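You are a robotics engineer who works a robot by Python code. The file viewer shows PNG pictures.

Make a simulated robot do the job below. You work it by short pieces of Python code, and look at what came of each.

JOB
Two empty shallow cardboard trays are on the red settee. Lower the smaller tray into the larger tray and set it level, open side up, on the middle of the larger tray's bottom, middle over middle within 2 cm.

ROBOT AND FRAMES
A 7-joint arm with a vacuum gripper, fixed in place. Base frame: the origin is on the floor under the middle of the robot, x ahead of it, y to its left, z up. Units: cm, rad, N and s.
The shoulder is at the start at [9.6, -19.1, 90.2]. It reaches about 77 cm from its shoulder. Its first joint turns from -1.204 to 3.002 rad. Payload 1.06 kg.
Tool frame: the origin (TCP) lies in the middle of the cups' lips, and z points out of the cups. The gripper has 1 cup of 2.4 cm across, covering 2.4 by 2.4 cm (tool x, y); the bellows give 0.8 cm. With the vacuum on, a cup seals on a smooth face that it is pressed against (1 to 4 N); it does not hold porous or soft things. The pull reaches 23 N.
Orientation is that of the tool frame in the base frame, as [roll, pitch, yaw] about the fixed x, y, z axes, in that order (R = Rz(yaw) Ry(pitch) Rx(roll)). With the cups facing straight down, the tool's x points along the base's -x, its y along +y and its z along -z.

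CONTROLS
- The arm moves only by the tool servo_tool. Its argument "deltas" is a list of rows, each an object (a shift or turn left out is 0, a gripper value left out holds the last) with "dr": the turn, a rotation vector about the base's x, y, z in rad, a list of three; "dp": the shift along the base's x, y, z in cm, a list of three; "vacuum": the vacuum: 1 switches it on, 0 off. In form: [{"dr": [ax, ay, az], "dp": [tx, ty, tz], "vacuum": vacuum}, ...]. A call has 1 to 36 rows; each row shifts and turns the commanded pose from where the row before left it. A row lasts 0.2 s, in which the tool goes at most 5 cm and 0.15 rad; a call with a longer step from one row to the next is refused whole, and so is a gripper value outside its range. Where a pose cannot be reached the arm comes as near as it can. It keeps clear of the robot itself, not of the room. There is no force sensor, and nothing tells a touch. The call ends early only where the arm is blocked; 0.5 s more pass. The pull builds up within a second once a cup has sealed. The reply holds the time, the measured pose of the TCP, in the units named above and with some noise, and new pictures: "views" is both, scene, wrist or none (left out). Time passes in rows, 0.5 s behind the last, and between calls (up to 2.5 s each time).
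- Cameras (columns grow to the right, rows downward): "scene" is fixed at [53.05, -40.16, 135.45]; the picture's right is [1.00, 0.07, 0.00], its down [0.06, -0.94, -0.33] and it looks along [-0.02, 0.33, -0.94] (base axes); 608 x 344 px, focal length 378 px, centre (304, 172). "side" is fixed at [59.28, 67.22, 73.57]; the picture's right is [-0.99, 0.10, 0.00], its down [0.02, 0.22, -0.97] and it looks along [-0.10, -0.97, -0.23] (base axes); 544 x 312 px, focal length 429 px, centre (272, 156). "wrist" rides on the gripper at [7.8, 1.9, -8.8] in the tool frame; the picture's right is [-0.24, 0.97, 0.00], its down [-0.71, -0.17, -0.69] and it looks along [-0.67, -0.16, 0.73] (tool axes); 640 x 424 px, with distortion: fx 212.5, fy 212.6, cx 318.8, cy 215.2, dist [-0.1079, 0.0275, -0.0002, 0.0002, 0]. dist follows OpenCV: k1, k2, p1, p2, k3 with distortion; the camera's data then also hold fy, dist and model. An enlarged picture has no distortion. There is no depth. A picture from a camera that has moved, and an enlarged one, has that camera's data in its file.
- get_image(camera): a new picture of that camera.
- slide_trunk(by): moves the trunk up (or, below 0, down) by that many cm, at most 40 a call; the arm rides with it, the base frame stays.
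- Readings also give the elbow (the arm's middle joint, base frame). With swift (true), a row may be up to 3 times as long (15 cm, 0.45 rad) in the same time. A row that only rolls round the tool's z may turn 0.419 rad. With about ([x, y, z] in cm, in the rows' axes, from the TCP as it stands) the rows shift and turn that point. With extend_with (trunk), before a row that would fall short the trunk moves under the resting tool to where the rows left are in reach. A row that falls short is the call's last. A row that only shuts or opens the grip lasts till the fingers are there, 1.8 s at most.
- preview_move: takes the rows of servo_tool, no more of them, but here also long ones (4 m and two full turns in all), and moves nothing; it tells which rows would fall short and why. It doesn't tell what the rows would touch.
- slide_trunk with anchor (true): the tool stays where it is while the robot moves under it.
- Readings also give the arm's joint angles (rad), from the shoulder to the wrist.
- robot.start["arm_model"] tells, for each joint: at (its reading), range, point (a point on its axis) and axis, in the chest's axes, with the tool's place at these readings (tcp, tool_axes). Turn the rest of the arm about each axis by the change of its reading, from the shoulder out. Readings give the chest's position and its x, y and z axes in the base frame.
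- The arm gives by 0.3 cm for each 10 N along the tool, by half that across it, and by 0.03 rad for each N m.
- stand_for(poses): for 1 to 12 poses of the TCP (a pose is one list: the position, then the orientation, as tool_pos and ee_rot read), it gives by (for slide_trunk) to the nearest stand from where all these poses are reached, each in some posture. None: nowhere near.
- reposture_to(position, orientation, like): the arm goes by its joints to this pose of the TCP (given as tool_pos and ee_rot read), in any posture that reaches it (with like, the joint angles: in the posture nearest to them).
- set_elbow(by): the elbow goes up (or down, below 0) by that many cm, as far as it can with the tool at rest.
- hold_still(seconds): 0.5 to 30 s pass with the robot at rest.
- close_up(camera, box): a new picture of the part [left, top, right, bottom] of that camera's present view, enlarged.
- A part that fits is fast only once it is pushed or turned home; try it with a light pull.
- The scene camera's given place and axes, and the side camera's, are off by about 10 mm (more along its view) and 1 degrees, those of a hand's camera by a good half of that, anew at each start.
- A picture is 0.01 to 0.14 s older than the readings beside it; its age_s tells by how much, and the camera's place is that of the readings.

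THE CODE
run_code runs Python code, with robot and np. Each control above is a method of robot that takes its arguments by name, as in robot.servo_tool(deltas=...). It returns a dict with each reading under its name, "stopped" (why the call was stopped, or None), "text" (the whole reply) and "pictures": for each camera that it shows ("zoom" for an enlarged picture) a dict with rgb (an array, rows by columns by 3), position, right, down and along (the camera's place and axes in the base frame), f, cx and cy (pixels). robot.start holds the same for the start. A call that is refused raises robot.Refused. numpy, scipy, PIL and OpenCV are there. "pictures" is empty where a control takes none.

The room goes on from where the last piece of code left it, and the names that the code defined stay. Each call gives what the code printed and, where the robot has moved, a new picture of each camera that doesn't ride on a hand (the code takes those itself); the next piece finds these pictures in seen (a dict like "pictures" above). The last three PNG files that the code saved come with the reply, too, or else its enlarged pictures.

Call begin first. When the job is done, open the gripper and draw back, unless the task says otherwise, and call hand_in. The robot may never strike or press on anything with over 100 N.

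Request:
begin()

```text
The code runs in /workdir/runs/start0.
t: 0.0
tool_pos: [35.24, -7.02, 65.69]
ee_rot: [-3.141, 0.0, 3.141]
joint angles: [1.515, 0.583, -1.161, 2.506, 1.155, -2.011, 1.702]
elbow: [29.95, -33.5, 72.99]
trunk travel left (down, up): [-19.2, 30.0]
chest position: [8.11, -0.01, 91.42]
chest axes: [[0.778, 0.0, -0.6282], [0.0, 1.0, 0.0], [0.6282, 0.0, 0.778]]
at 0 s; pictures: scene, side
```

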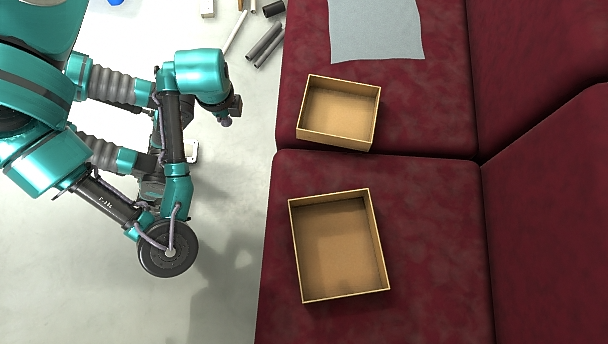

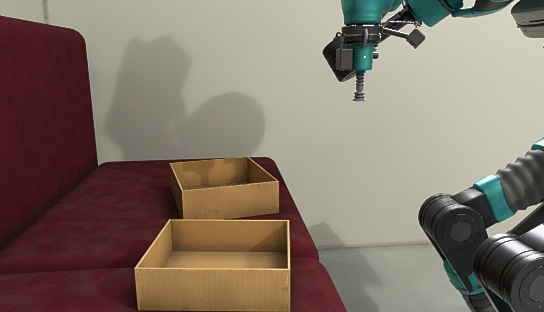

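```python
import json
print({k:v for k,v in robot.start.items() if k not in ('pictures',)})
from PIL import Image
for c,p in robot.start['pictures'].items():
    print(c,{k:v for k,v in p.items() if k!='rgb'})
r1=robot.close_up(camera='scene',box=[270,55,410,170])
r2=robot.close_up(camera='scene',box=[260,175,420,315])
r3=robot.get_image(camera='wrist')
Image.fromarray(r1['pictures']['zoom']['rgb']).save('a.png')
Image.fromarray(r2['pictures']['zoom']['rgb']).save('b.png')
Image.fromarray(r3['pictures']['wrist']['rgb']).save('c.png')
for r in (r1,r2,r3):
    for c,p in r['pictures'].items():
        print(c,p['rgb'].shape,{k:v for k,v in p.items() if k!='rgb'})
```

```text
{'stopped': None, 'text': 't: 0.0\ntool_pos: [35.24, -7.02, 65.69]\nee_rot: [-3.141, 0.0, 3.141]\njoint angles: [1.515, 0.583, -1.161, 2.506, 1.155, -2.011, 1.702]\nelbow: [29.95, -33.5, 72.99]\ntrunk travel left (down, up): [-19.2, 30.0]\nchest position: [8.11, -0.01, 91.42]\nchest axes: [[0.778, 0.0, -0.6282], [0.0, 1.0, 0.0], [0.6282, 0.0, 0.778]]', 't': 0.0, 'tool_pos': [35.24, -7.02, 65.69], 'ee_rot': [-3.141, 0.0, 3.141], 'joint angles': [1.515, 0.583, -1.161, 2.506, 1.155, -2.011, 1.702], 'elbow': [29.95, -33.5, 72.99], 'trunk travel left (down, up)': [-19.2, 30.0], 'chest position': [8.11, -0.01, 91.42], 'chest axes': [[0.778, 0.0, -0.6282], [0.0, 1.0, 0.0], [0.6282, 0.0, 0.778]], 'arm_model': {'at': [1.51564, 0.58364, -1.16082, 2.50699, 1.15471, -2.00992, 1.70205], 'range': [[-1.15192, 2.96706], [-0.40143, 2.56563], [-2.56563, 2.56563], [0.03491, 2.51327], [-2.86234, 2.86234], [-2.00713, 2.00713], [-3.00197, 3.00197]], 'point': [[2.0, -12.44, 0.0], [2.0, -19.14, 0.0], [9.54, -24.13, -0.42], [28.64, -33.56, -0.32], [28.08, -24.73, 2.74], [25.87, -6.97, 11.29], [29.33, -6.97, 7.01]], 'axis': [[0.0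, -1.0, 0.0], [-0.0551, 0.0, -0.9985], [0.8332, -0.551, -0.046], [-0.1687, -0.3326, 0.9279], [-0.3588, 0.8975, 0.2564], [0.7715, 0.1305, 0.6227], [0.6281, -0.0003, -0.7781]], 'slides': [False, False, False, False, False, False, False], 'tcp': [37.37, -6.97, -2.95], 'tool_axes': [[-0.7781, 0.0003, -0.6281], [0.0004, 1.0, -0.0001], [0.6281, -0.0003, -0.7781]]}}
scene {'position': array([ 53.05, -40.16, 135.45]), 'right': array([0.9978, 0.0664, 0.    ]), 'down': array([ 0.0626, -0.9403, -0.3347]), 'along': array([-0.0222,  0.3339, -0.9423]), 'f': 377.8, 'cx': 304.0, 'cy': 172.0, 'age_s': 0.03}
wrist {'position': array([27.52, -5.03, 74.38]), 'right': array([2.340e-01, 9.722e-01, 2.000e-04]), 'down': array([ 0.7084, -0.1706,  0.6849]), 'along': array([ 0.6659, -0.1601, -0.7287]), 'f': 212.5, 'cx': 318.8, 'cy': 215.2, 'fy': 212.6, 'dist': array([-0.1079,  0.0275, -0.0002,  0.0002,  0.    ]), 'model': 'radial', 'age_s': 0.026}
side {'position': array([59.28, 67.22, 73.57]), 'right': array([-0.9947,  0.103 ,  0.    ]), 'down': array([ 0.0233,  0.2247, -0.9741]), 'along': array([-0.1004, -0.969 , -0.2259]), 'f': 428.6, 'cx': 272.0, 'cy': 156.0, 'age_s': 0.024}
zoom (344, 608, 3) {'position': array([ 53.05, -40.16, 135.45]), 'right': array([0.9978, 0.0664, 0.    ]), 'down': array([ 0.0626, -0.9403, -0.3347]), 'along': array([-0.0222,  0.3339, -0.9423]), 'f': 1130.2, 'cx': 196.3, 'cy': 350.0, 'age_s': 0.03}
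zoom (344, 608, 3) {'position': array([ 53.05, -40.16, 135.45]), 'right': array([0.9978, 0.0664, 0.    ]), 'down': array([ 0.0626, -0.9403, -0.3347]), 'along': array([-0.0222,  0.3339, -0.9423]), 'f': 928.4, 'cx': 215.5, 'cy': -7.4, 'age_s': 0.03}
wrist (424, 640, 3) {'position': array([27.52, -5.03, 74.38]), 'right': array([2.340e-01, 9.722e-01, 2.000e-04]), 'down': array([ 0.7084, -0.1706,  0.6849]), 'along': array([ 0.6659, -0.1601, -0.7287]), 'f': 212.5, 'cx': 318.8, 'cy': 215.2, 'fy': 212.6, 'dist': array([-0.1079,  0.0275, -0.0002,  0.0002,  0.    ]), 'model': 'radial', 'age_s': 0.026}
at 0 s; pictures: a.png, b.png, c.png
```

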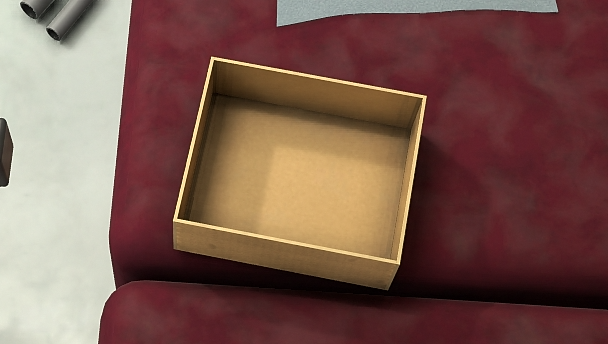

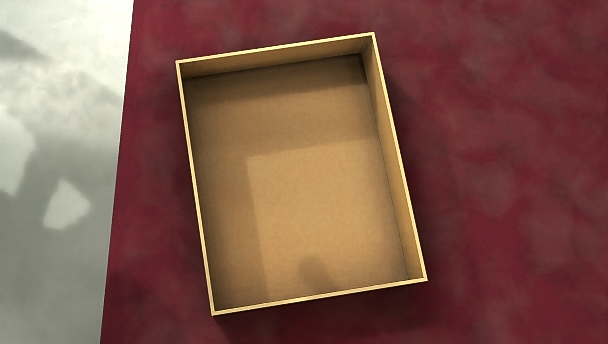

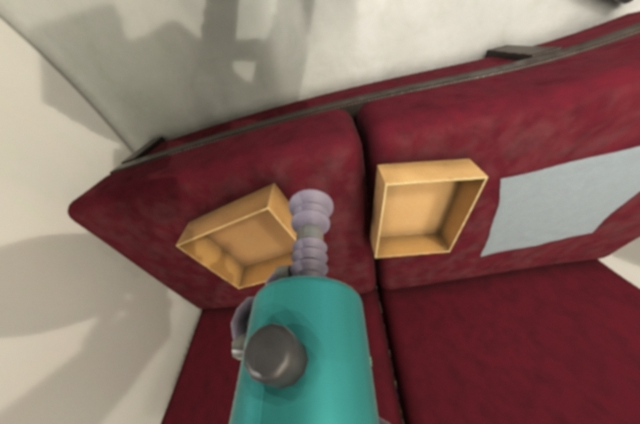

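```python
r4=robot.close_up(camera='side',box=[120,205,310,312])
r5=robot.close_up(camera='side',box=[150,140,300,230])
Z={'ss':r1['pictures']['zoom'],'sl':r2['pictures']['zoom'],'ds':r4['pictures']['zoom'],'dl':r5['pictures']['zoom'],'w0':r3['pictures']['wrist']}
def up(p,name,s=2):
    im=Image.fromarray(p['rgb']); im.resize((im.width*s,im.height*s),Image.LANCZOS).save(name)
up(Z['ds'],'a.png');up(Z['dl'],'b.png')
for k in ('ds','dl'): print({a:b for a,b in Z[k].items() if a!='rgb'},Z[k]['rgb'].shape)
```

```text
{'position': array([59.28, 67.22, 73.57]), 'right': array([-0.9947,  0.103 ,  0.    ]), 'down': array([ 0.0233,  0.2247, -0.9741]), 'along': array([-0.1004, -0.969 , -0.2259]), 'f': 1227.2, 'cx': 435.2, 'cy': -134.7, 'age_s': 0.024} (312, 544, 3)
{'position': array([59.28, 67.22, 73.57]), 'right': array([-0.9947,  0.103 ,  0.    ]), 'down': array([ 0.0233,  0.2247, -0.9741]), 'along': array([-0.1004, -0.969 , -0.2259]), 'f': 1485.8, 'cx': 434.9, 'cy': 55.5, 'age_s': 0.024} (312, 544, 3)
at 0 s; pictures: a.png, b.png
```

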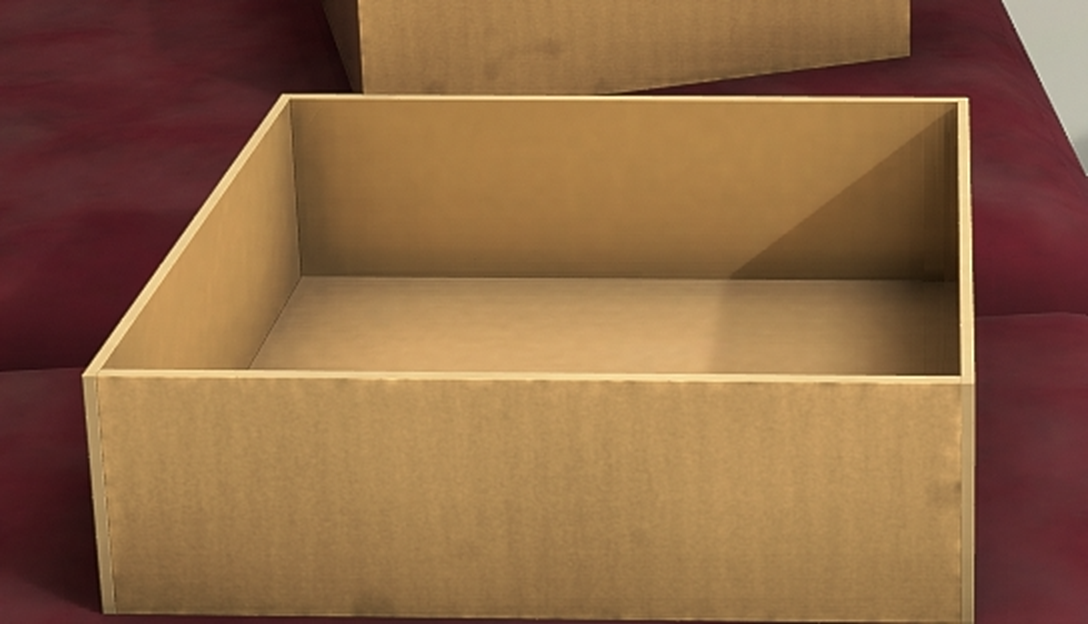

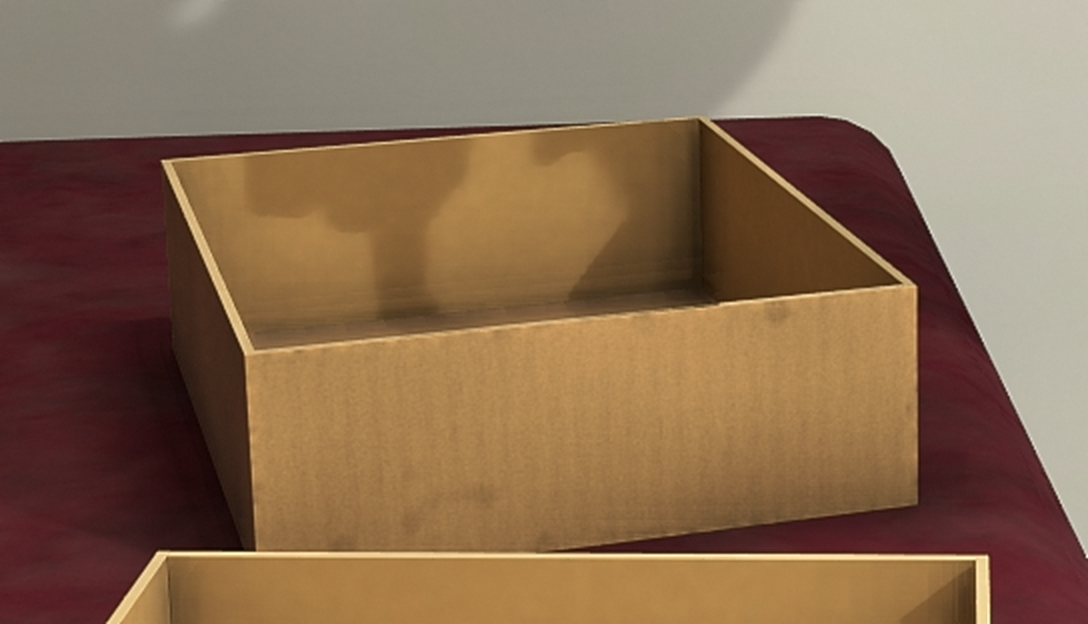

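```python
import cv2
def ray(p,uv):
    u,v=uv
    if 'dist' in p and p['dist'] is not None:
        K=np.array([[p['f'],0,p['cx']],[0,p.get('fy',p['f']),p['cy']],[0,0,1]])
        xy=cv2.undistortPointsIter(np.array([[[u,v]]],float),K,np.array(p['dist']),None,None,(3,100,1e-9))[0,0]
    else: xy=((u-p['cx'])/p['f'],(v-p['cy'])/p['f'])
    d=p['right']*xy[0]+p['down']*xy[1]+p['along']
    return np.array(p['position']),d/np.linalg.norm(d)
def tri(*obs):
    A=np.zeros((3,3));b=np.zeros(3);rs=[ray(*o) for o in obs]
    for o,d in rs:
        M=np.eye(3)-np.outer(d,d);A+=M;b+=M@o
    x=np.linalg.solve(A,b)
    return x,[round(np.linalg.norm(np.cross(x-o,d)),2) for o,d in rs]
def onz(p,uv,z):
    o,d=ray(p,uv);return o+d*(z-o[2])/d[2]
def proj(p,X):
    X=np.atleast_2d(X)-p['position'];z=X@p['along'];x=X@p['right']/z;y=X@p['down']/z
    if 'dist' in p:
        k1,k2,p1,p2,k3=p['dist'];r=x*x+y*y;s=1+k1*r+k2*r*r
        x,y=x*s+2*p1*x*y+p2*(r+2*x*x),y*s+p1*(r+2*y*y)+2*p2*x*y
    return np.c_[x*p['f']+p['cx'],y*p.get('fy',p['f'])+p['cy']]
np.set_printoptions(precision=2,suppress=True)
# order: (-x,+y),(+x,+y),(+x,-y),(-x,-y)
Ss=[(212,57),(427,96),(400,263),(173.5,221)]
Sd=np.array([(975,377),(83,374),(283,94),(969,98)])/2
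Ls=[(176,61),(374,32),(428,280),(212,315)]
Ld=np.array([(917,286),(246,354),(162,161),(707,117)])/2
for nm,a,b,ka,kb in (('S',Ss,Sd,'ss','ds'),('L',Ls,Ld,'sl','dl')):
    P=[]
    for u,v in zip(a,b):
        x,e=tri((Z[ka],u),(Z[kb],v));P.append(x);print(nm,x,e)
    P=np.array(P);print(P.mean(0),[ (np.linalg.norm(P[i]-P[(i+1)%4]).round(2),np.degrees(np.arctan2(*(P[(i+1)%4]-P[i])[[1,0]])).round(1)) for i in range(4)])
    globals()['P'+nm]=P
print(proj(Z['w0'],PS));print(proj(Z['w0'],PL))
```

```text
S [51.26 18.95 47.88] [np.float64(0.73), np.float64(0.73)]
S [70.68 16.62 47.62] [np.float64(0.67), np.float64(0.67)]
S [68.43  0.06 47.57] [np.float64(0.72), np.float64(0.72)]
S [49.    2.4  47.74] [np.float64(0.75), np.float64(0.75)]
[59.84  9.51 47.7 ] [(np.float64(19.56), np.float64(-6.8)), (np.float64(16.71), np.float64(-97.7)), (np.float64(19.58), np.float64(173.1)), (np.float64(16.7), np.float64(82.2))]
L [ 48.42 -16.76  48.68] [np.float64(0.76), np.float64(0.76)]
L [ 67.54 -12.3   48.46] [np.float64(0.77), np.float64(0.77)]
L [ 72.66 -35.25  48.33] [np.float64(0.81), np.float64(0.81)]
L [ 53.48 -39.61  48.58] [np.float64(0.77), np.float64(0.77)]
[ 60.52 -25.98  48.51] [(np.float64(19.64), np.float64(13.1)), (np.float64(23.51), np.float64(-77.4)), (np.float64(19.68), np.float64(-167.2)), (np.float64(23.41), np.float64(102.5))]
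[[500.51 181.  ]
 [459.44 253.82]
 [384.9  259.61]
 [397.49 187.57]]
[[278.84 210.31]
 [329.14 268.7 ]
 [246.47 289.36]
 [184.41 247.46]]
at 0 s; pictures: none, as the robot has not moved
```

```python
from scipy.spatial.transform import Rotation as Rot
cur=dict(robot.start)
def Rof(r): return Rot.from_euler('xyz',r['ee_rot'])
def Rdown(yaw): return Rot.from_euler('z',yaw,degrees=True)*Rot.from_euler('xyz',[np.pi,0,np.pi])
cmd={'p':np.array(cur['tool_pos']),'R':Rdown(0)}
def rows_to(p,R,step=2.5,rs=0.1,frm=None):
    f=frm or cmd
    dp=np.array(p,float)-f['p'];dr=(R*f['R'].inv()).as_rotvec()
    n=int(max(1,np.ceil(np.linalg.norm(dp)/step),np.ceil(np.linalg.norm(dr)/rs)))
    return [{'dp':(dp/n).tolist(),'dr':(dr/n).tolist()} for _ in range(n)]
print(robot.stand_for(poses=[[60,9.5,41,np.pi,0,np.pi],[60,9.5,58,np.pi,0,np.pi],[60.5,-26,41,np.pi,0,np.pi-1.23],[60.5,-26,58,np.pi,0,np.pi-1.23]]))
for y0 in (0,35,70):
    way=[([60,9.5,62],y0),([60,9.5,40.5],y0),([60,9.5,58],y0),([60.5,-26,58],y0-70),([60.5,-26,41],y0-70)]
    f=dict(cmd);rows=[]
    for p,y in way:
        rows+=rows_to(p,Rdown(y),100,3,f);f={'p':np.array(p,float),'R':Rdown(y)}
    print(y0,robot.preview_move(deltas=rows)['text'])
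```

```text
{'stopped': None, 'text': 'by: None', 'by': None, 'pictures': {}}
0 would fall short: row 2, 3, 5 (row 2: joint 2 at its end (1 is at the shoulder); short by 17.5 cm and 0.0 rad; the last pose is in reach with the trunk moved by -10.0 cm; with extend_with the robot looks for a place from which the rows are in reach)
35 would fall short: row 2, 3, 5 (row 2: joint 2 at its end (1 is at the shoulder); short by 17.5 cm and 0.0 rad; the last pose is in reach with the trunk moved by -10.0 cm; with extend_with the robot looks for a place from which the rows are in reach)
70 would fall short: row 2, 3, 5 (row 2: joint 2 at its end (1 is at the shoulder); short by 17.6 cm and 0.0 rad; the last pose is in reach with the trunk moved by -10.0 cm; with extend_with the robot looks for a place from which the rows are in reach)
at 0 s; pictures: scene, side
```

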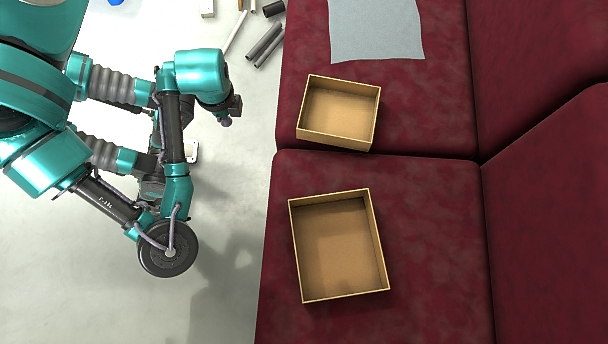

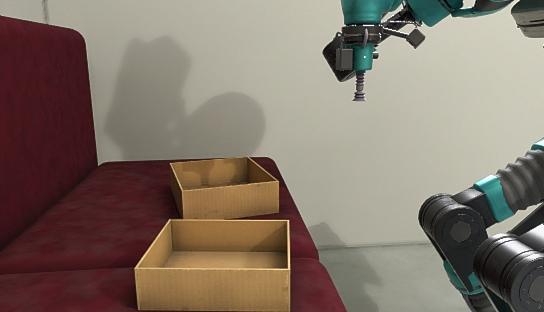

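```python
def pose(p,y): return list(map(float,p))+Rdown(y).as_euler('xyz').tolist()
for p in ([60,9.5,41],[59,8.5,41],[58,7,41],[60,9.5,45],[60,9.5,52],[60,9.5,58],[60.5,-26,41],[60.5,-26,58]):
    print(p,[robot.stand_for(poses=[pose(p,y)])['by'] for y in (-70,0,70)])
print(robot.preview_move(deltas=rows_to([60,9.5,41],Rdown(0),100,3))['text'])
```

```text
[60, 9.5, 41] [None, None, None]
[59, 8.5, 41] [None, None, None]
[58, 7, 41] [-10.0, -10.0, -10.0]
[60, 9.5, 45] [None, None, None]
[60, 9.5, 52] [-10.0, -10.0, -10.0]
[60, 9.5, 58] [-10.0, -10.0, -10.0]
[60.5, -26, 41] [-10.0, -10.0, -10.0]
[60.5, -26, 58] [-10.0, -10.0, -10.0]
would fall short: row 1 (row 1: the arm is stretched; short by 6.5 cm and 0.0 rad; the last pose is in reach with the trunk moved by -10.0 cm; with extend_with the robot looks for a place from which the rows are in reach)
at 0 s; pictures: scene, side
```

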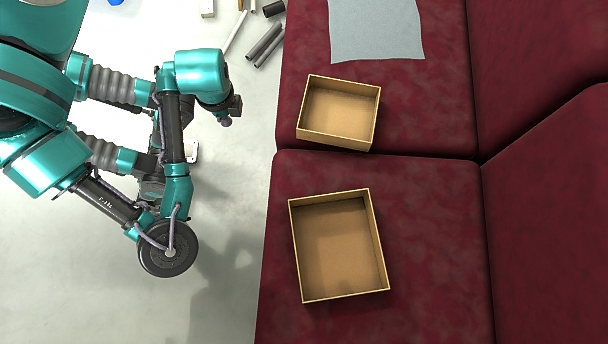

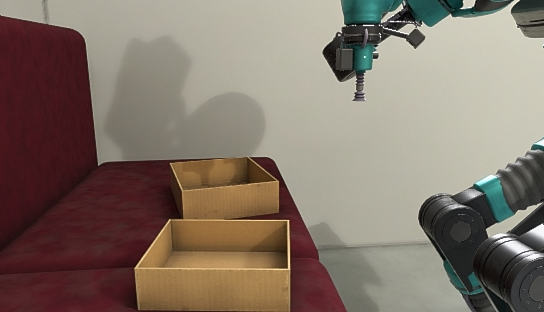

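```python
def show(r): print(r['text'], '\nstopped:',r['stopped'])
def go(p,yaw=None,R=None,step=2.5,rs=0.1,vac=None,quiet=False,**kw):
    global cur
    if R is None: R=cmd['R'] if yaw is None else Rdown(yaw)
    rows=rows_to(p,R,step,rs)
    if vac is not None: rows[0]['vacuum']=vac
    pv=robot.preview_move(deltas=rows[:36])['text']
    if 'fall short' in pv and not kw.pop('force',False):
        print('PREVIEW',pv);return None
    kw.pop('force',None)
    for i in range(0,len(rows),36):
        cur=robot.servo_tool(deltas=rows[i:i+36],**kw)
        if cur['stopped']: break
    cmd['p']=np.array(p,float);cmd['R']=R
    err=np.linalg.norm(np.array(cur['tool_pos'])-p)
    if cur['stopped'] or err>0.5:
        print('DEVIATION',err);show(cur);cmd['p']=np.array(cur['tool_pos']);cmd['R']=Rof(cur)
    elif not quiet: print(cur['tool_pos'],cur['ee_rot'],cur['joint angles'],cur['elbow'])
    return cur
print(robot.preview_move(deltas=rows_to([48,-7,65],Rdown(0)))['text'])
go([48,-7,65],0)
cur=robot.slide_trunk(by=-10,anchor=True);show(cur)
```

```text
every row is in reach
[48.06, -7.0, 65.04] [-3.141, -0.002, 3.141] [1.843, 0.555, -1.342, 2.014, 1.264, -1.721, 1.396] [34.63, -32.73, 80.18]
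t: 3.9
tool_pos: [48.04, -7.05, 65.07]
ee_rot: [-3.141, 0.0, 3.141]
joint angles: [2.105, 0.562, -1.14, 2.175, 1.557, -1.932, 1.566]
elbow: [39.51, -32.96, 73.37]
trunk travel left (down, up): [-9.2, 40.0]
chest position: [11.28, -0.08, 80.58]
chest axes: [[0.7063, 0.0, -0.7079], [0.0, 1.0, 0.0], [0.7079, 0.0, 0.7063]] 
stopped: None
at 4 s; pictures: scene, side
```

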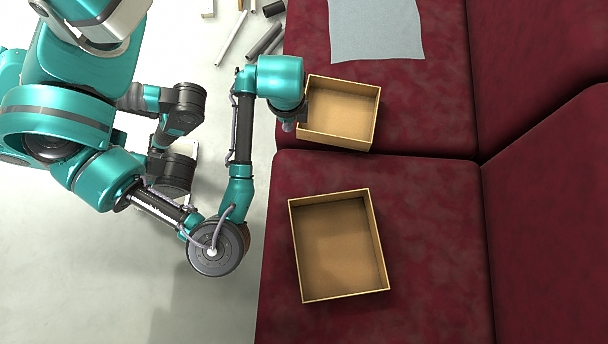

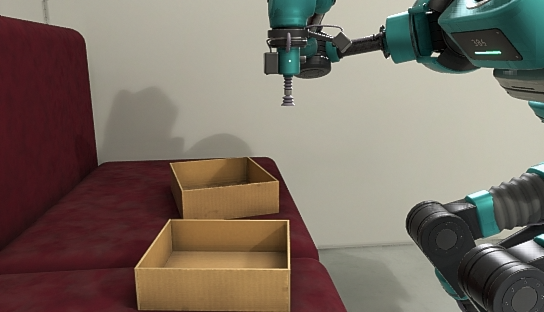

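```python
for p in ([60,9.5,41],[60,8,41],[59,8.5,41],[58,7,41],[60,9.5,58],[60,8,58],[60.5,-26,41],[60.5,-26,58]):
    print(p,robot.stand_for(poses=[pose(p,0)])['by'],robot.preview_move(deltas=rows_to(p,Rdown(0),100,3))['text'])
V=[]
def snap():
    r=robot.get_image(camera='wrist');d={'w':r['pictures']['wrist'],'p':np.array(r.get('tool_pos',cur['tool_pos'])),'R':Rof(r if 'ee_rot' in r else cur)}
    for c in ('scene','side'):
        p0=robot.start['pictures'][c];u,v=proj(p0,d['p'])[0];H,W=p0['rgb'].shape[:2]
        w=W/6/2;h=H/6/2
        u=np.clip(u,w,W-w);v=np.clip(v,h,H-h)
        d[c]=robot.close_up(camera=c,box=[int(u-w),int(v-h),int(u+w),int(v+h)])['pictures']['zoom']
    V.append(d);return d
d=snap();up(d['w'],'a.png');up(d['scene'],'b.png',1);up(d['side'],'c.png',1)
print(d['p'],proj(d['scene'],d['p']),proj(d['side'],d['p']))
```

```text
[60, 9.5, 41] None every row is in reach
[60, 8, 41] None every row is in reach
[59, 8.5, 41] None every row is in reach
[58, 7, 41] 0.0 every row is in reach
[60, 9.5, 58] 0.0 every row is in reach
[60, 8, 58] 0.0 every row is in reach
[60.5, -26, 41] 0.0 every row is in reach
[60.5, -26, 58] 0.0 every row is in reach
[48.04 -7.05 65.07] [[306.01 175.09]] [[275.99 158.76]]
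at 4 s; pictures: scene, side, a.png, b.png, c.png
```

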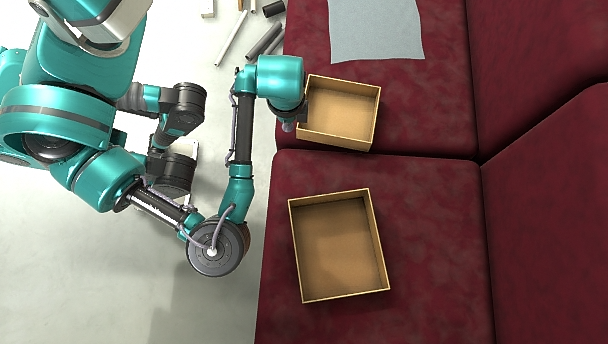

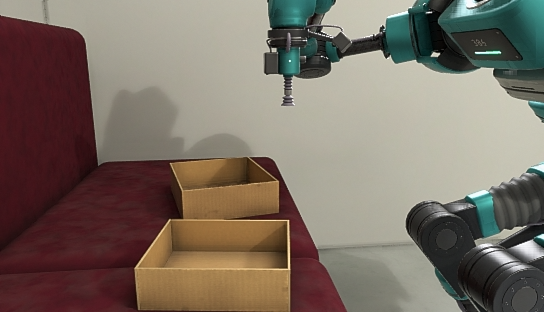

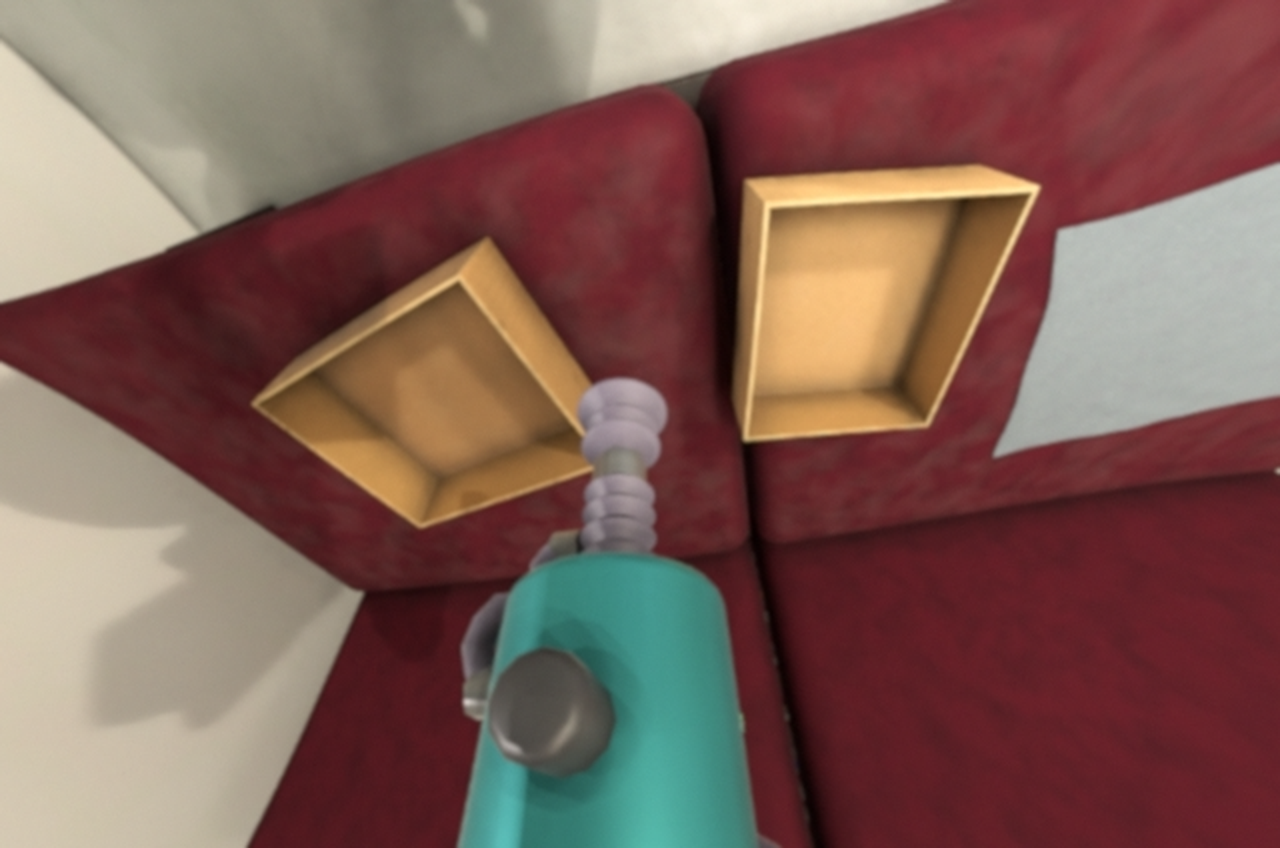

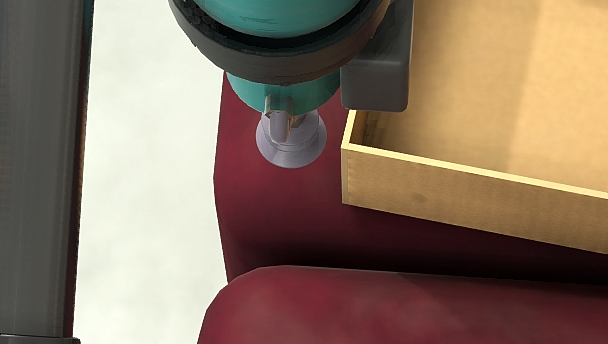

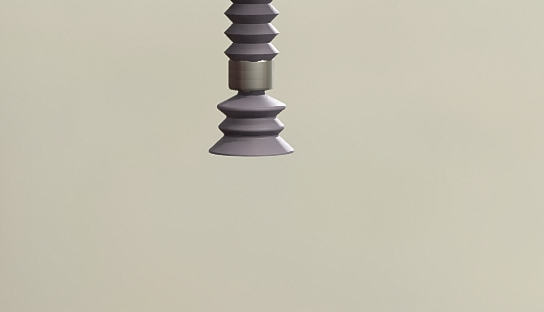

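```python
go([59,8,58],0)
d=snap();up(d['w'],'a.png');up(d['scene'],'b.png',1);up(d['side'],'c.png',1)
print(d['p'],proj(d['scene'],d['p']),proj(d['side'],d['p']))
```

```text
[59.08, 8.09, 58.08] [-3.139, -0.002, 3.141] [2.21, -0.012, -1.457, 1.272, 1.396, -1.639, 1.271] [42.3, -15.89, 74.95]
[59.08  8.09 58.08] [[308.15 173.93]] [[274.88 160.01]]
at 6 s; pictures: scene, side, a.png, b.png, c.png
```

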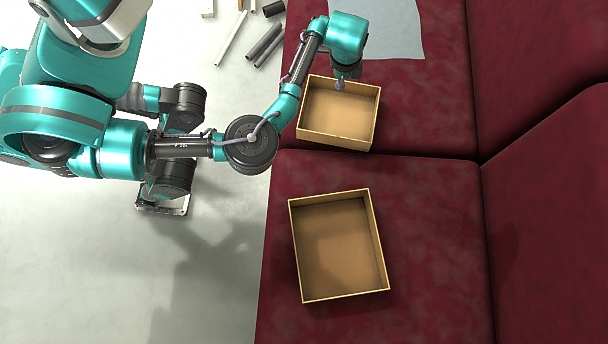

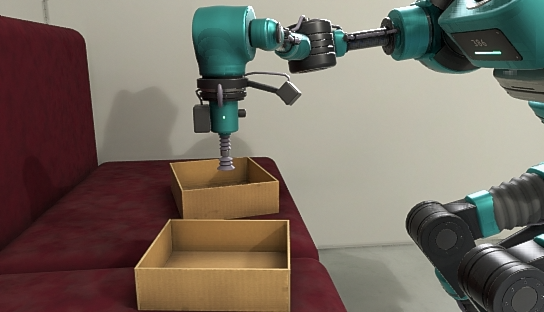

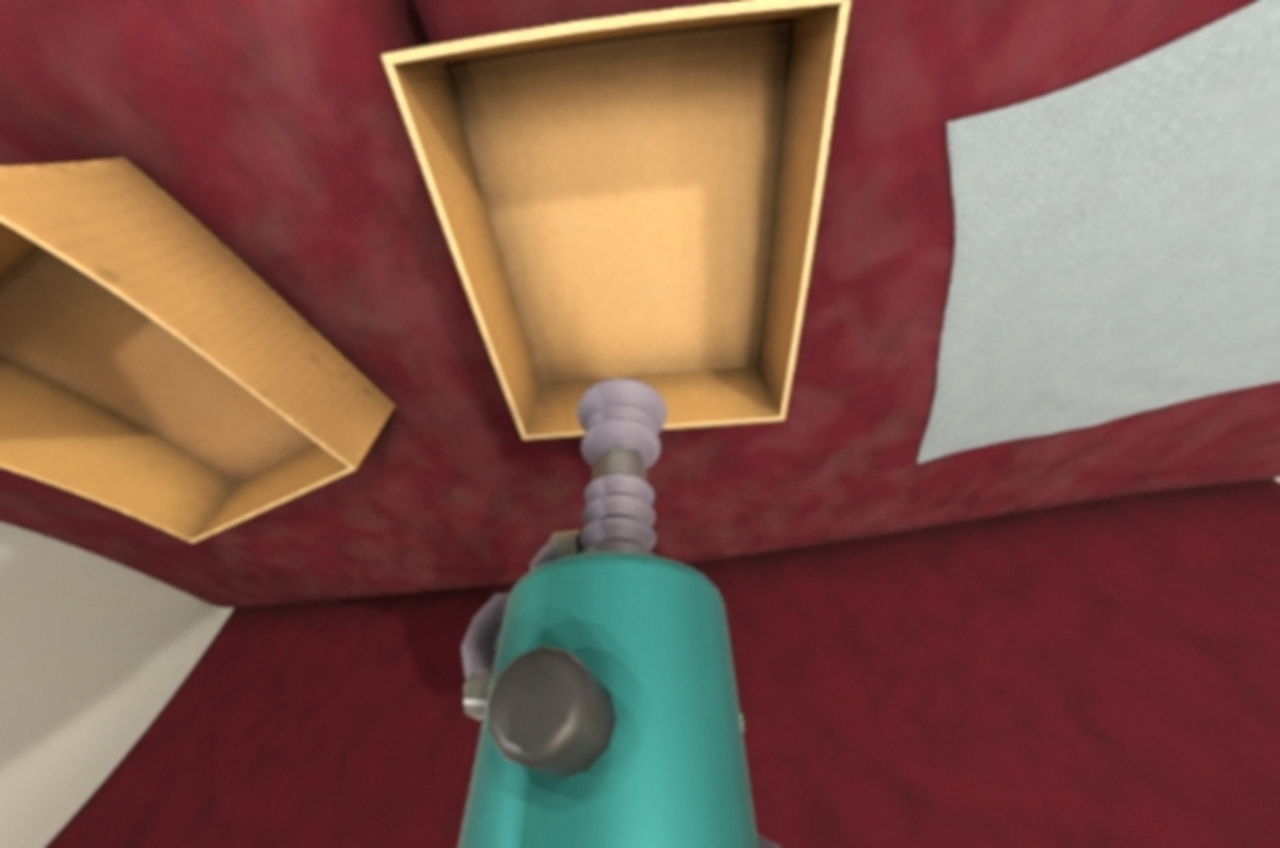

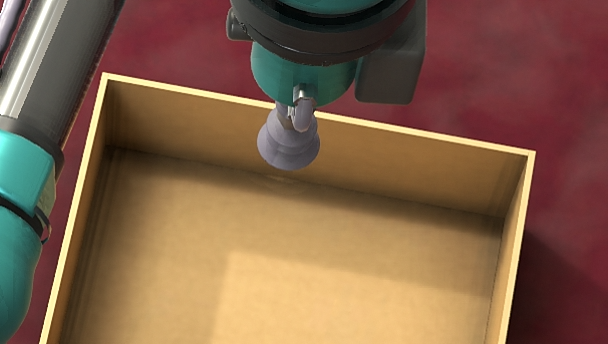

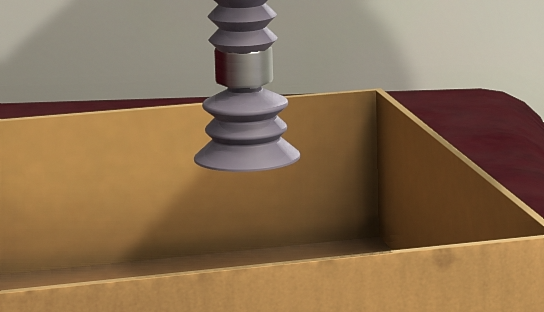

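```python
go([60,-27,58],-70)
d=snap();up(d['w'],'a.png');up(d['scene'],'b.png',1);up(d['side'],'c.png',1)
print(d['p'],proj(d['scene'],d['p']),proj(d['side'],d['p']))
```

```text
[60.14, -26.89, 58.03] [-3.141, 0.003, 1.917] [2.117, 0.855, -1.326, 1.656, 1.417, -1.646, 2.002] [34.21, -40.1, 74.59]
[ 60.14 -26.89  58.03] [[306.51 174.46]] [[276.24 161.22]]
at 9 s; pictures: scene, side, a.png, b.png, c.png
```

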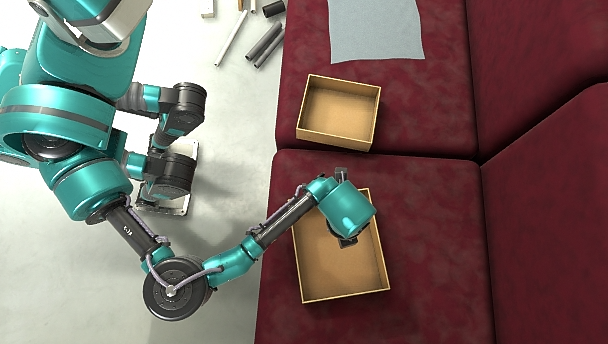

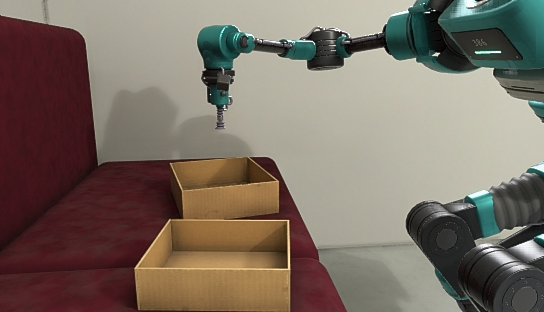

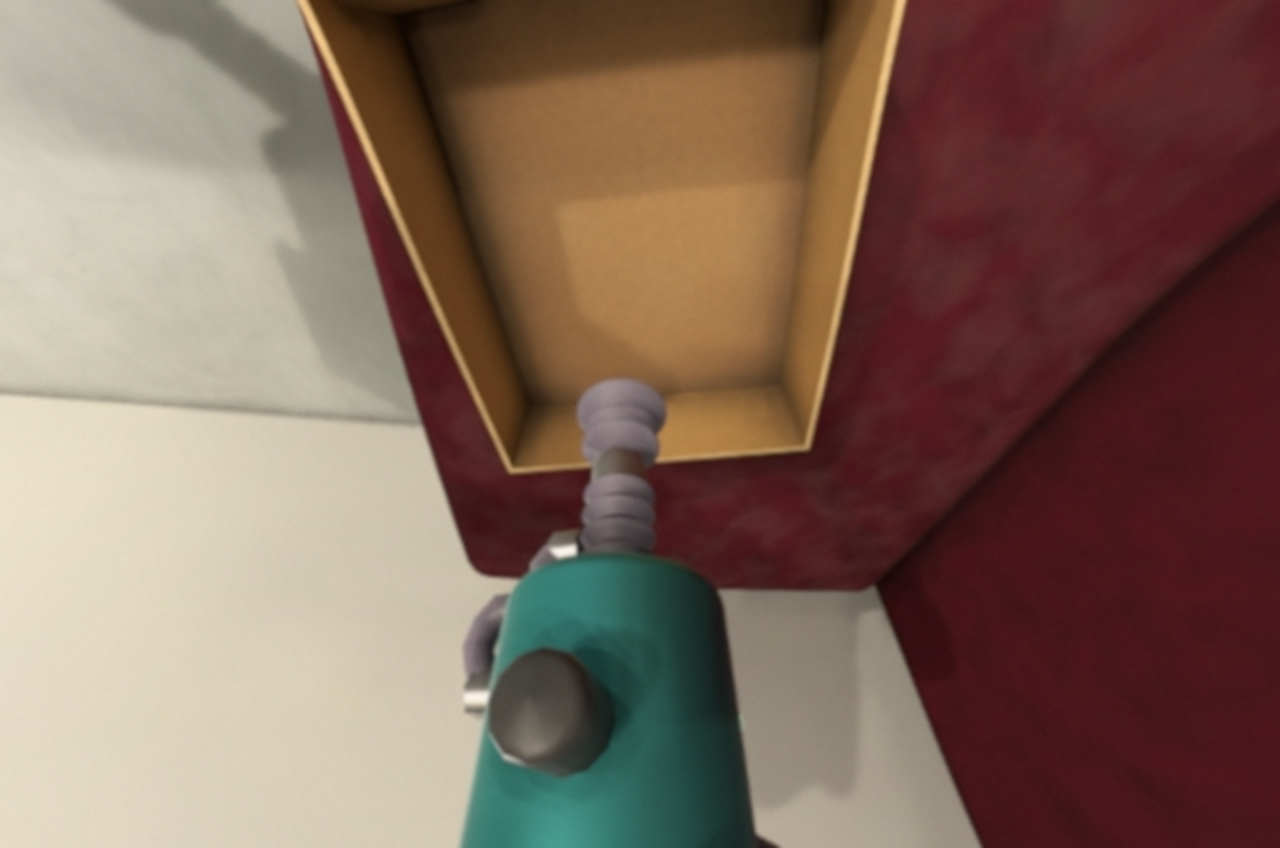

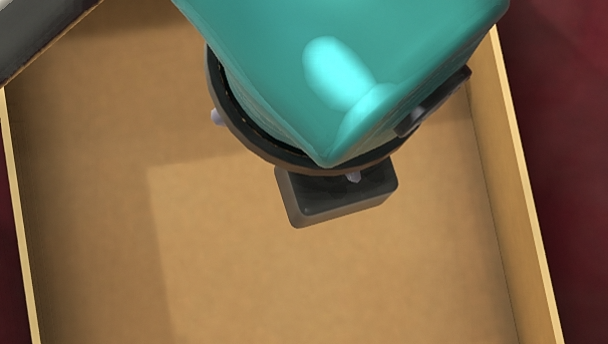

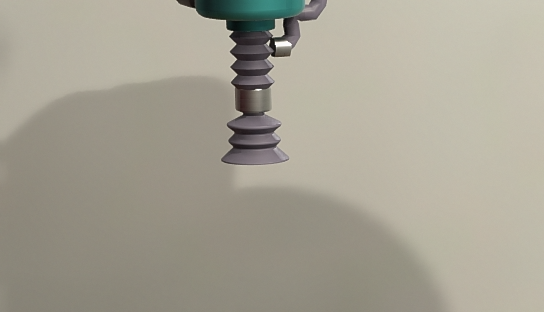

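```python
go([54,-16,60],-70)
d=snap();up(d['w'],'a.png');up(d['scene'],'b.png',1);up(d['side'],'c.png',1)
print(d['p'],proj(d['scene'],d['p']),proj(d['side'],d['p']))
```

```text
[54.2, -16.1, 59.91] [3.14, -0.001, 1.917] [2.129, 0.777, -1.321, 1.995, 1.456, -1.716, 2.412] [35.79, -38.45, 74.7]
[ 54.2  -16.1   59.91] [[307.64 175.26]] [[275.39 161.26]]
at 11 s; pictures: scene, side, a.png, b.png, c.png
```

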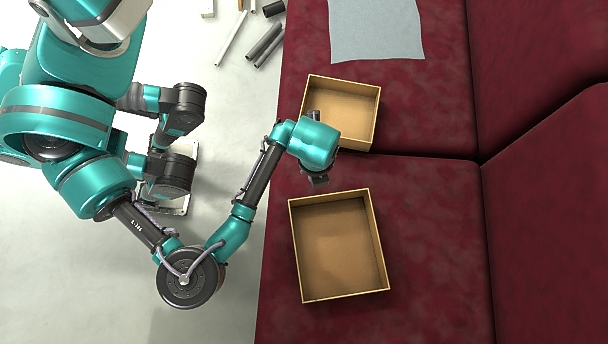

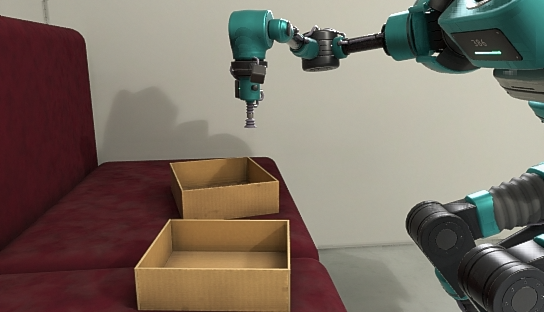

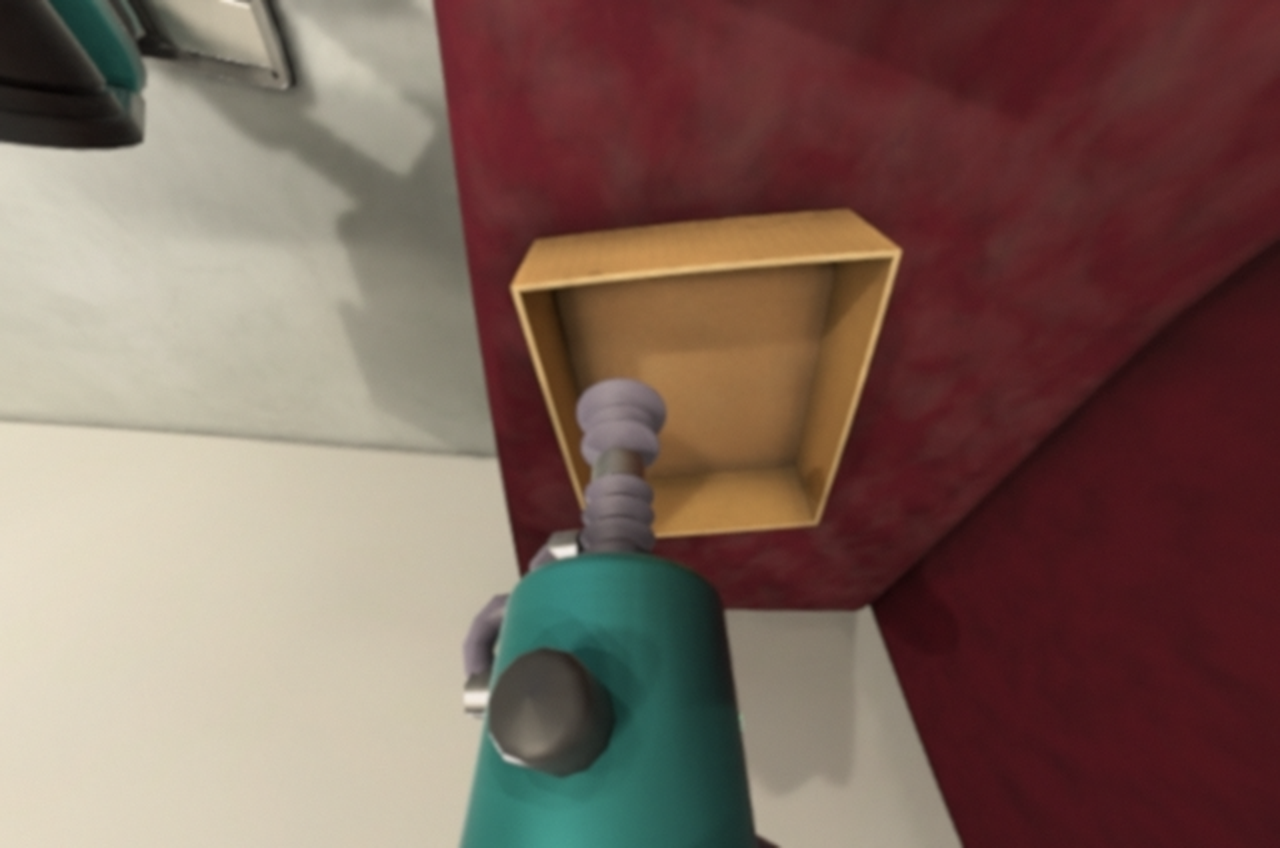

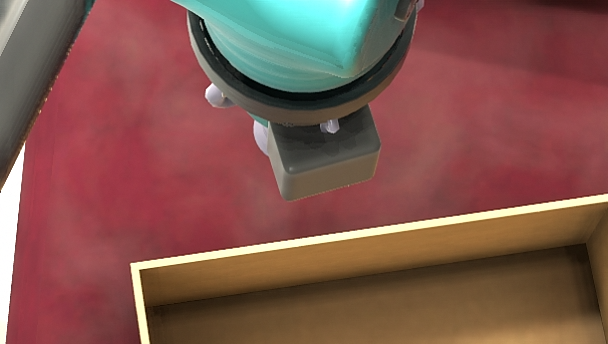

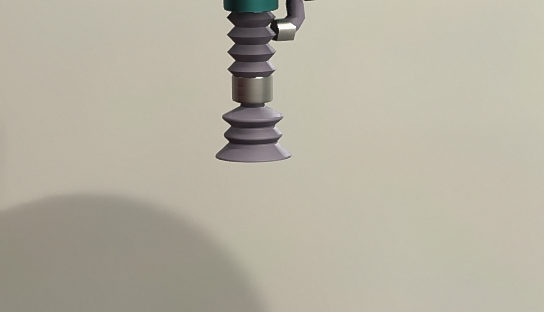

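```python
from scipy.optimize import least_squares
def corr(p,c):
    q=dict(p);M=np.c_[p['right'],p['down'],p['along']]
    M2=M@Rot.from_rotvec(c[3:]).as_matrix()
    q['position']=p['position']+M@c[:3];q['right'],q['down'],q['along']=M2.T;return q
SG=np.array([(-1,1),(1,1),(1,-1),(-1,-1)])
def box(t):
    cx,cy,zb,yaw,a,b,h=t[:7]
    loc=np.array([[s[0]*a/2,s[1]*b/2,z] for z in (h,0) for s in SG])
    R=Rot.from_euler('z',yaw,degrees=True)
    if len(t)>7: R=Rot.from_rotvec([np.radians(t[7]),np.radians(t[8]),0])*R
    return R.apply(loc)+[cx,cy,zb]
O=[] # cam, pic, obj, idx, uv, sigma
def add(cam,p,obj,dd,s=1,sig=1):
    for i,uv in dd.items(): O.append((cam,p,obj,i,np.array(uv,float)/s,sig))
add(0,Z['ss'],'S',{**dict(enumerate(Ss)),7:(174,249),6:(388,290)})
add(0,Z['sl'],'L',dict(enumerate(Ls)))
add(1,Z['ds'],'S',{**dict(enumerate(Sd)),5:(52,306.5)})
add(1,Z['dl'],'L',{**dict(enumerate(Ld)),4:(459,252),6:(87,175)})
add(2,V[0]['w'],'S',{0:(1040,187),1:(929,427),2:(744,442),3:(764,201),4:(979,165),7:(745,179)},2,.8)
add(2,V[0]['w'],'L',{0:(460,277),3:(252,404),2:(421,528),4:(488,237)},2,.8)
add(2,V[1]['w'],'S',{3:(382,55),2:(524,440),1:(786,420)},2,.8)
add(2,V[1]['w'],'L',{1:(355,470),2:(192,543),5:(395,406),4:(125,157)},2,.8)
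add(2,V[2]['w'],'L',{3:(510,473),2:(811,450)},2,.8)
add(2,V[3]['w'],'L',{0:(511,287),1:(902,251),2:(819,525),4:(535,239),5:(849,208)},2,.8)
for i,c,uv in ((0,'scene',(291,135)),(0,'side',(251.5,152)),(1,'scene',(288.5,143)),(1,'side',(247,159.5)),(2,'side',(255,160)),(3,'side',(253.5,157))):
    O.append((0 if c=='scene' else 1,V[i][c],'T',V[i]['p'],np.array(uv),2.5))
O.append((2,V[0]['w'],'T',V[0]['p'],np.array([311,206]),1.5))
def res(x,det=False):
    C=x[:18].reshape(3,6);B={'S':box(x[18:27]),'L':box(x[27:36])};r=[]
    for cam,p,obj,i,uv,sig in O:
        X=i if obj=='T' else B[obj][i]
        e=(proj(corr(p,C[cam]),X)[0]-uv);r+=list(e/sig)
        if det: print(cam,obj,i,e)
    r+=list((C/np.array([[1,1,1.5,.017,.017,.017]]*2+[[.6,.6,.6,.01,.01,.01]])).ravel())
    r+=list(x[[25,26,34,35]]/0.5)
    return np.array(r)
x0=np.r_[np.zeros(18),60,9,41,-7,19.6,16.7,6.5,0,0,60,-26,41,13,19.6,23.5,7.3,0,0]
s=least_squares(res,x0,loss='soft_l1',x_scale='jac');X=s.x;res(X,True)
sd=np.sqrt(np.diag(np.linalg.inv(s.jac.T@s.jac)))
CAM=X[:18].reshape(3,6);TS=X[18:27];TL=X[27:36]
print(CAM[:,:3],np.degrees(CAM[:,3:]));print(TS,sd[18:27]);print(TL,sd[27:])
```

```text
0 S 0 [-0.38 -0.05]
0 S 1 [-0.21 -0.15]
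0 S 2 [0.04 1.  ]
0 S 3 [-0.01  0.01]
0 S 7 [0.27 0.06]
0 S 6 [ 0.31 -0.01]
0 L 0 [-0.42 -0.14]
0 L 1 [ 0.55 -0.07]
0 L 2 [ 0.09 -0.04]
0 L 3 [-0.28 -0.23]
1 S 0 [0.09 0.88]
1 S 1 [ 0.15 -0.58]
1 S 2 [-0.22  0.41]
1 S 3 [-0.25 -0.54]
1 S 5 [0.16 0.18]
1 L 0 [ 0.18 -0.45]
1 L 1 [-0.52 -0.07]
1 L 2 [0.19 0.06]
1 L 3 [-0.34 -0.22]
1 L 4 [0.15 0.45]
1 L 6 [0.15 0.01]
2 S 0 [ 0.12 -0.43]
2 S 1 [-0.28 -0.35]
2 S 2 [ 0.4  -0.88]
2 S 3 [0.68 1.08]
2 S 4 [0.19 0.25]
2 S 7 [0.24 0.63]
2 L 0 [-0.04 -1.43]
2 L 3 [ 0.75 -0.45]
2 L 2 [ 0.2  -0.42]
2 L 4 [0.44 0.14]
2 S 3 [-0.2  -0.35]
2 S 2 [-0.21  0.08]
2 S 1 [-0.35  0.71]
2 L 1 [-0.11  0.29]
2 L 2 [-0.31  0.19]
2 L 5 [-0.01  0.14]
2 L 4 [-0.28  0.38]
2 L 3 [1.27 0.64]
2 L 2 [0.39 0.4 ]
2 L 0 [ 0.04 -0.37]
2 L 1 [-0.38 -0.48]
2 L 2 [-0.87 -1.07]
2 L 4 [0.08 0.43]
2 L 5 [-0.25  0.54]
0 T [48.04 -7.05 65.07] [0.45 0.96]
1 T [48.04 -7.05 65.07] [-0.99  1.02]
0 T [59.08  8.09 58.08] [-0.27 -1.49]
1 T [59.08  8.09 58.08] [ 0.4  -2.22]
1 T [ 60.14 -26.89  58.03] [ 1.33 -0.24]
1 T [ 54.2  -16.1   59.91] [-0.12  0.94]
2 T [48.04 -7.05 65.07] [-0.86 -0.53]
[[-0.01  0.75 -1.7 ]
 [ 0.64  0.07  0.03]
 [ 0.3   0.25  0.04]] [[-0.57  0.43 -0.14]
 [-0.05  0.02  0.52]
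 [ 0.12  0.3   0.12]]
[60.08  8.26 41.05 -7.78 20.   16.97  6.03  0.22 -0.04] [0.06 0.08 0.1  0.16 0.07 0.08 0.07 0.22 0.2 ]
[ 60.72 -27.79  41.    12.44  20.03  23.92   7.02   0.1   -0.07] [0.08 0.08 0.1  0.15 0.07 0.11 0.06 0.18 0.19]
at 11 s; pictures: none, as the robot has not moved
```

```python
go([60.08,8.26,58],0)
go([60.08,8.26,43.5],0,step=1.5)
d=snap();up(d['w'],'a.png');up(d['scene'],'b.png',1)
r=robot.close_up(camera='side',box=[120,130,330,312]);up(r['pictures']['zoom'],'c.png',2)
print(proj(corr(d['scene'],CAM[0]),d['p']))
```

```text
[60.22, 8.27, 58.07] [3.139, -0.003, 3.137] [2.234, -0.049, -1.477, 1.183, 1.421, -1.616, 1.225] [42.76, -14.84, 75.76]
[60.29, 8.29, 43.45] [3.139, -0.003, 3.136] [1.991, -0.164, -1.613, 0.878, 1.279, -1.358, 1.086] [40.05, -11.47, 68.28]
[[286.85 141.06]]
at 17 s; pictures: scene, side, a.png, b.png, c.png
```

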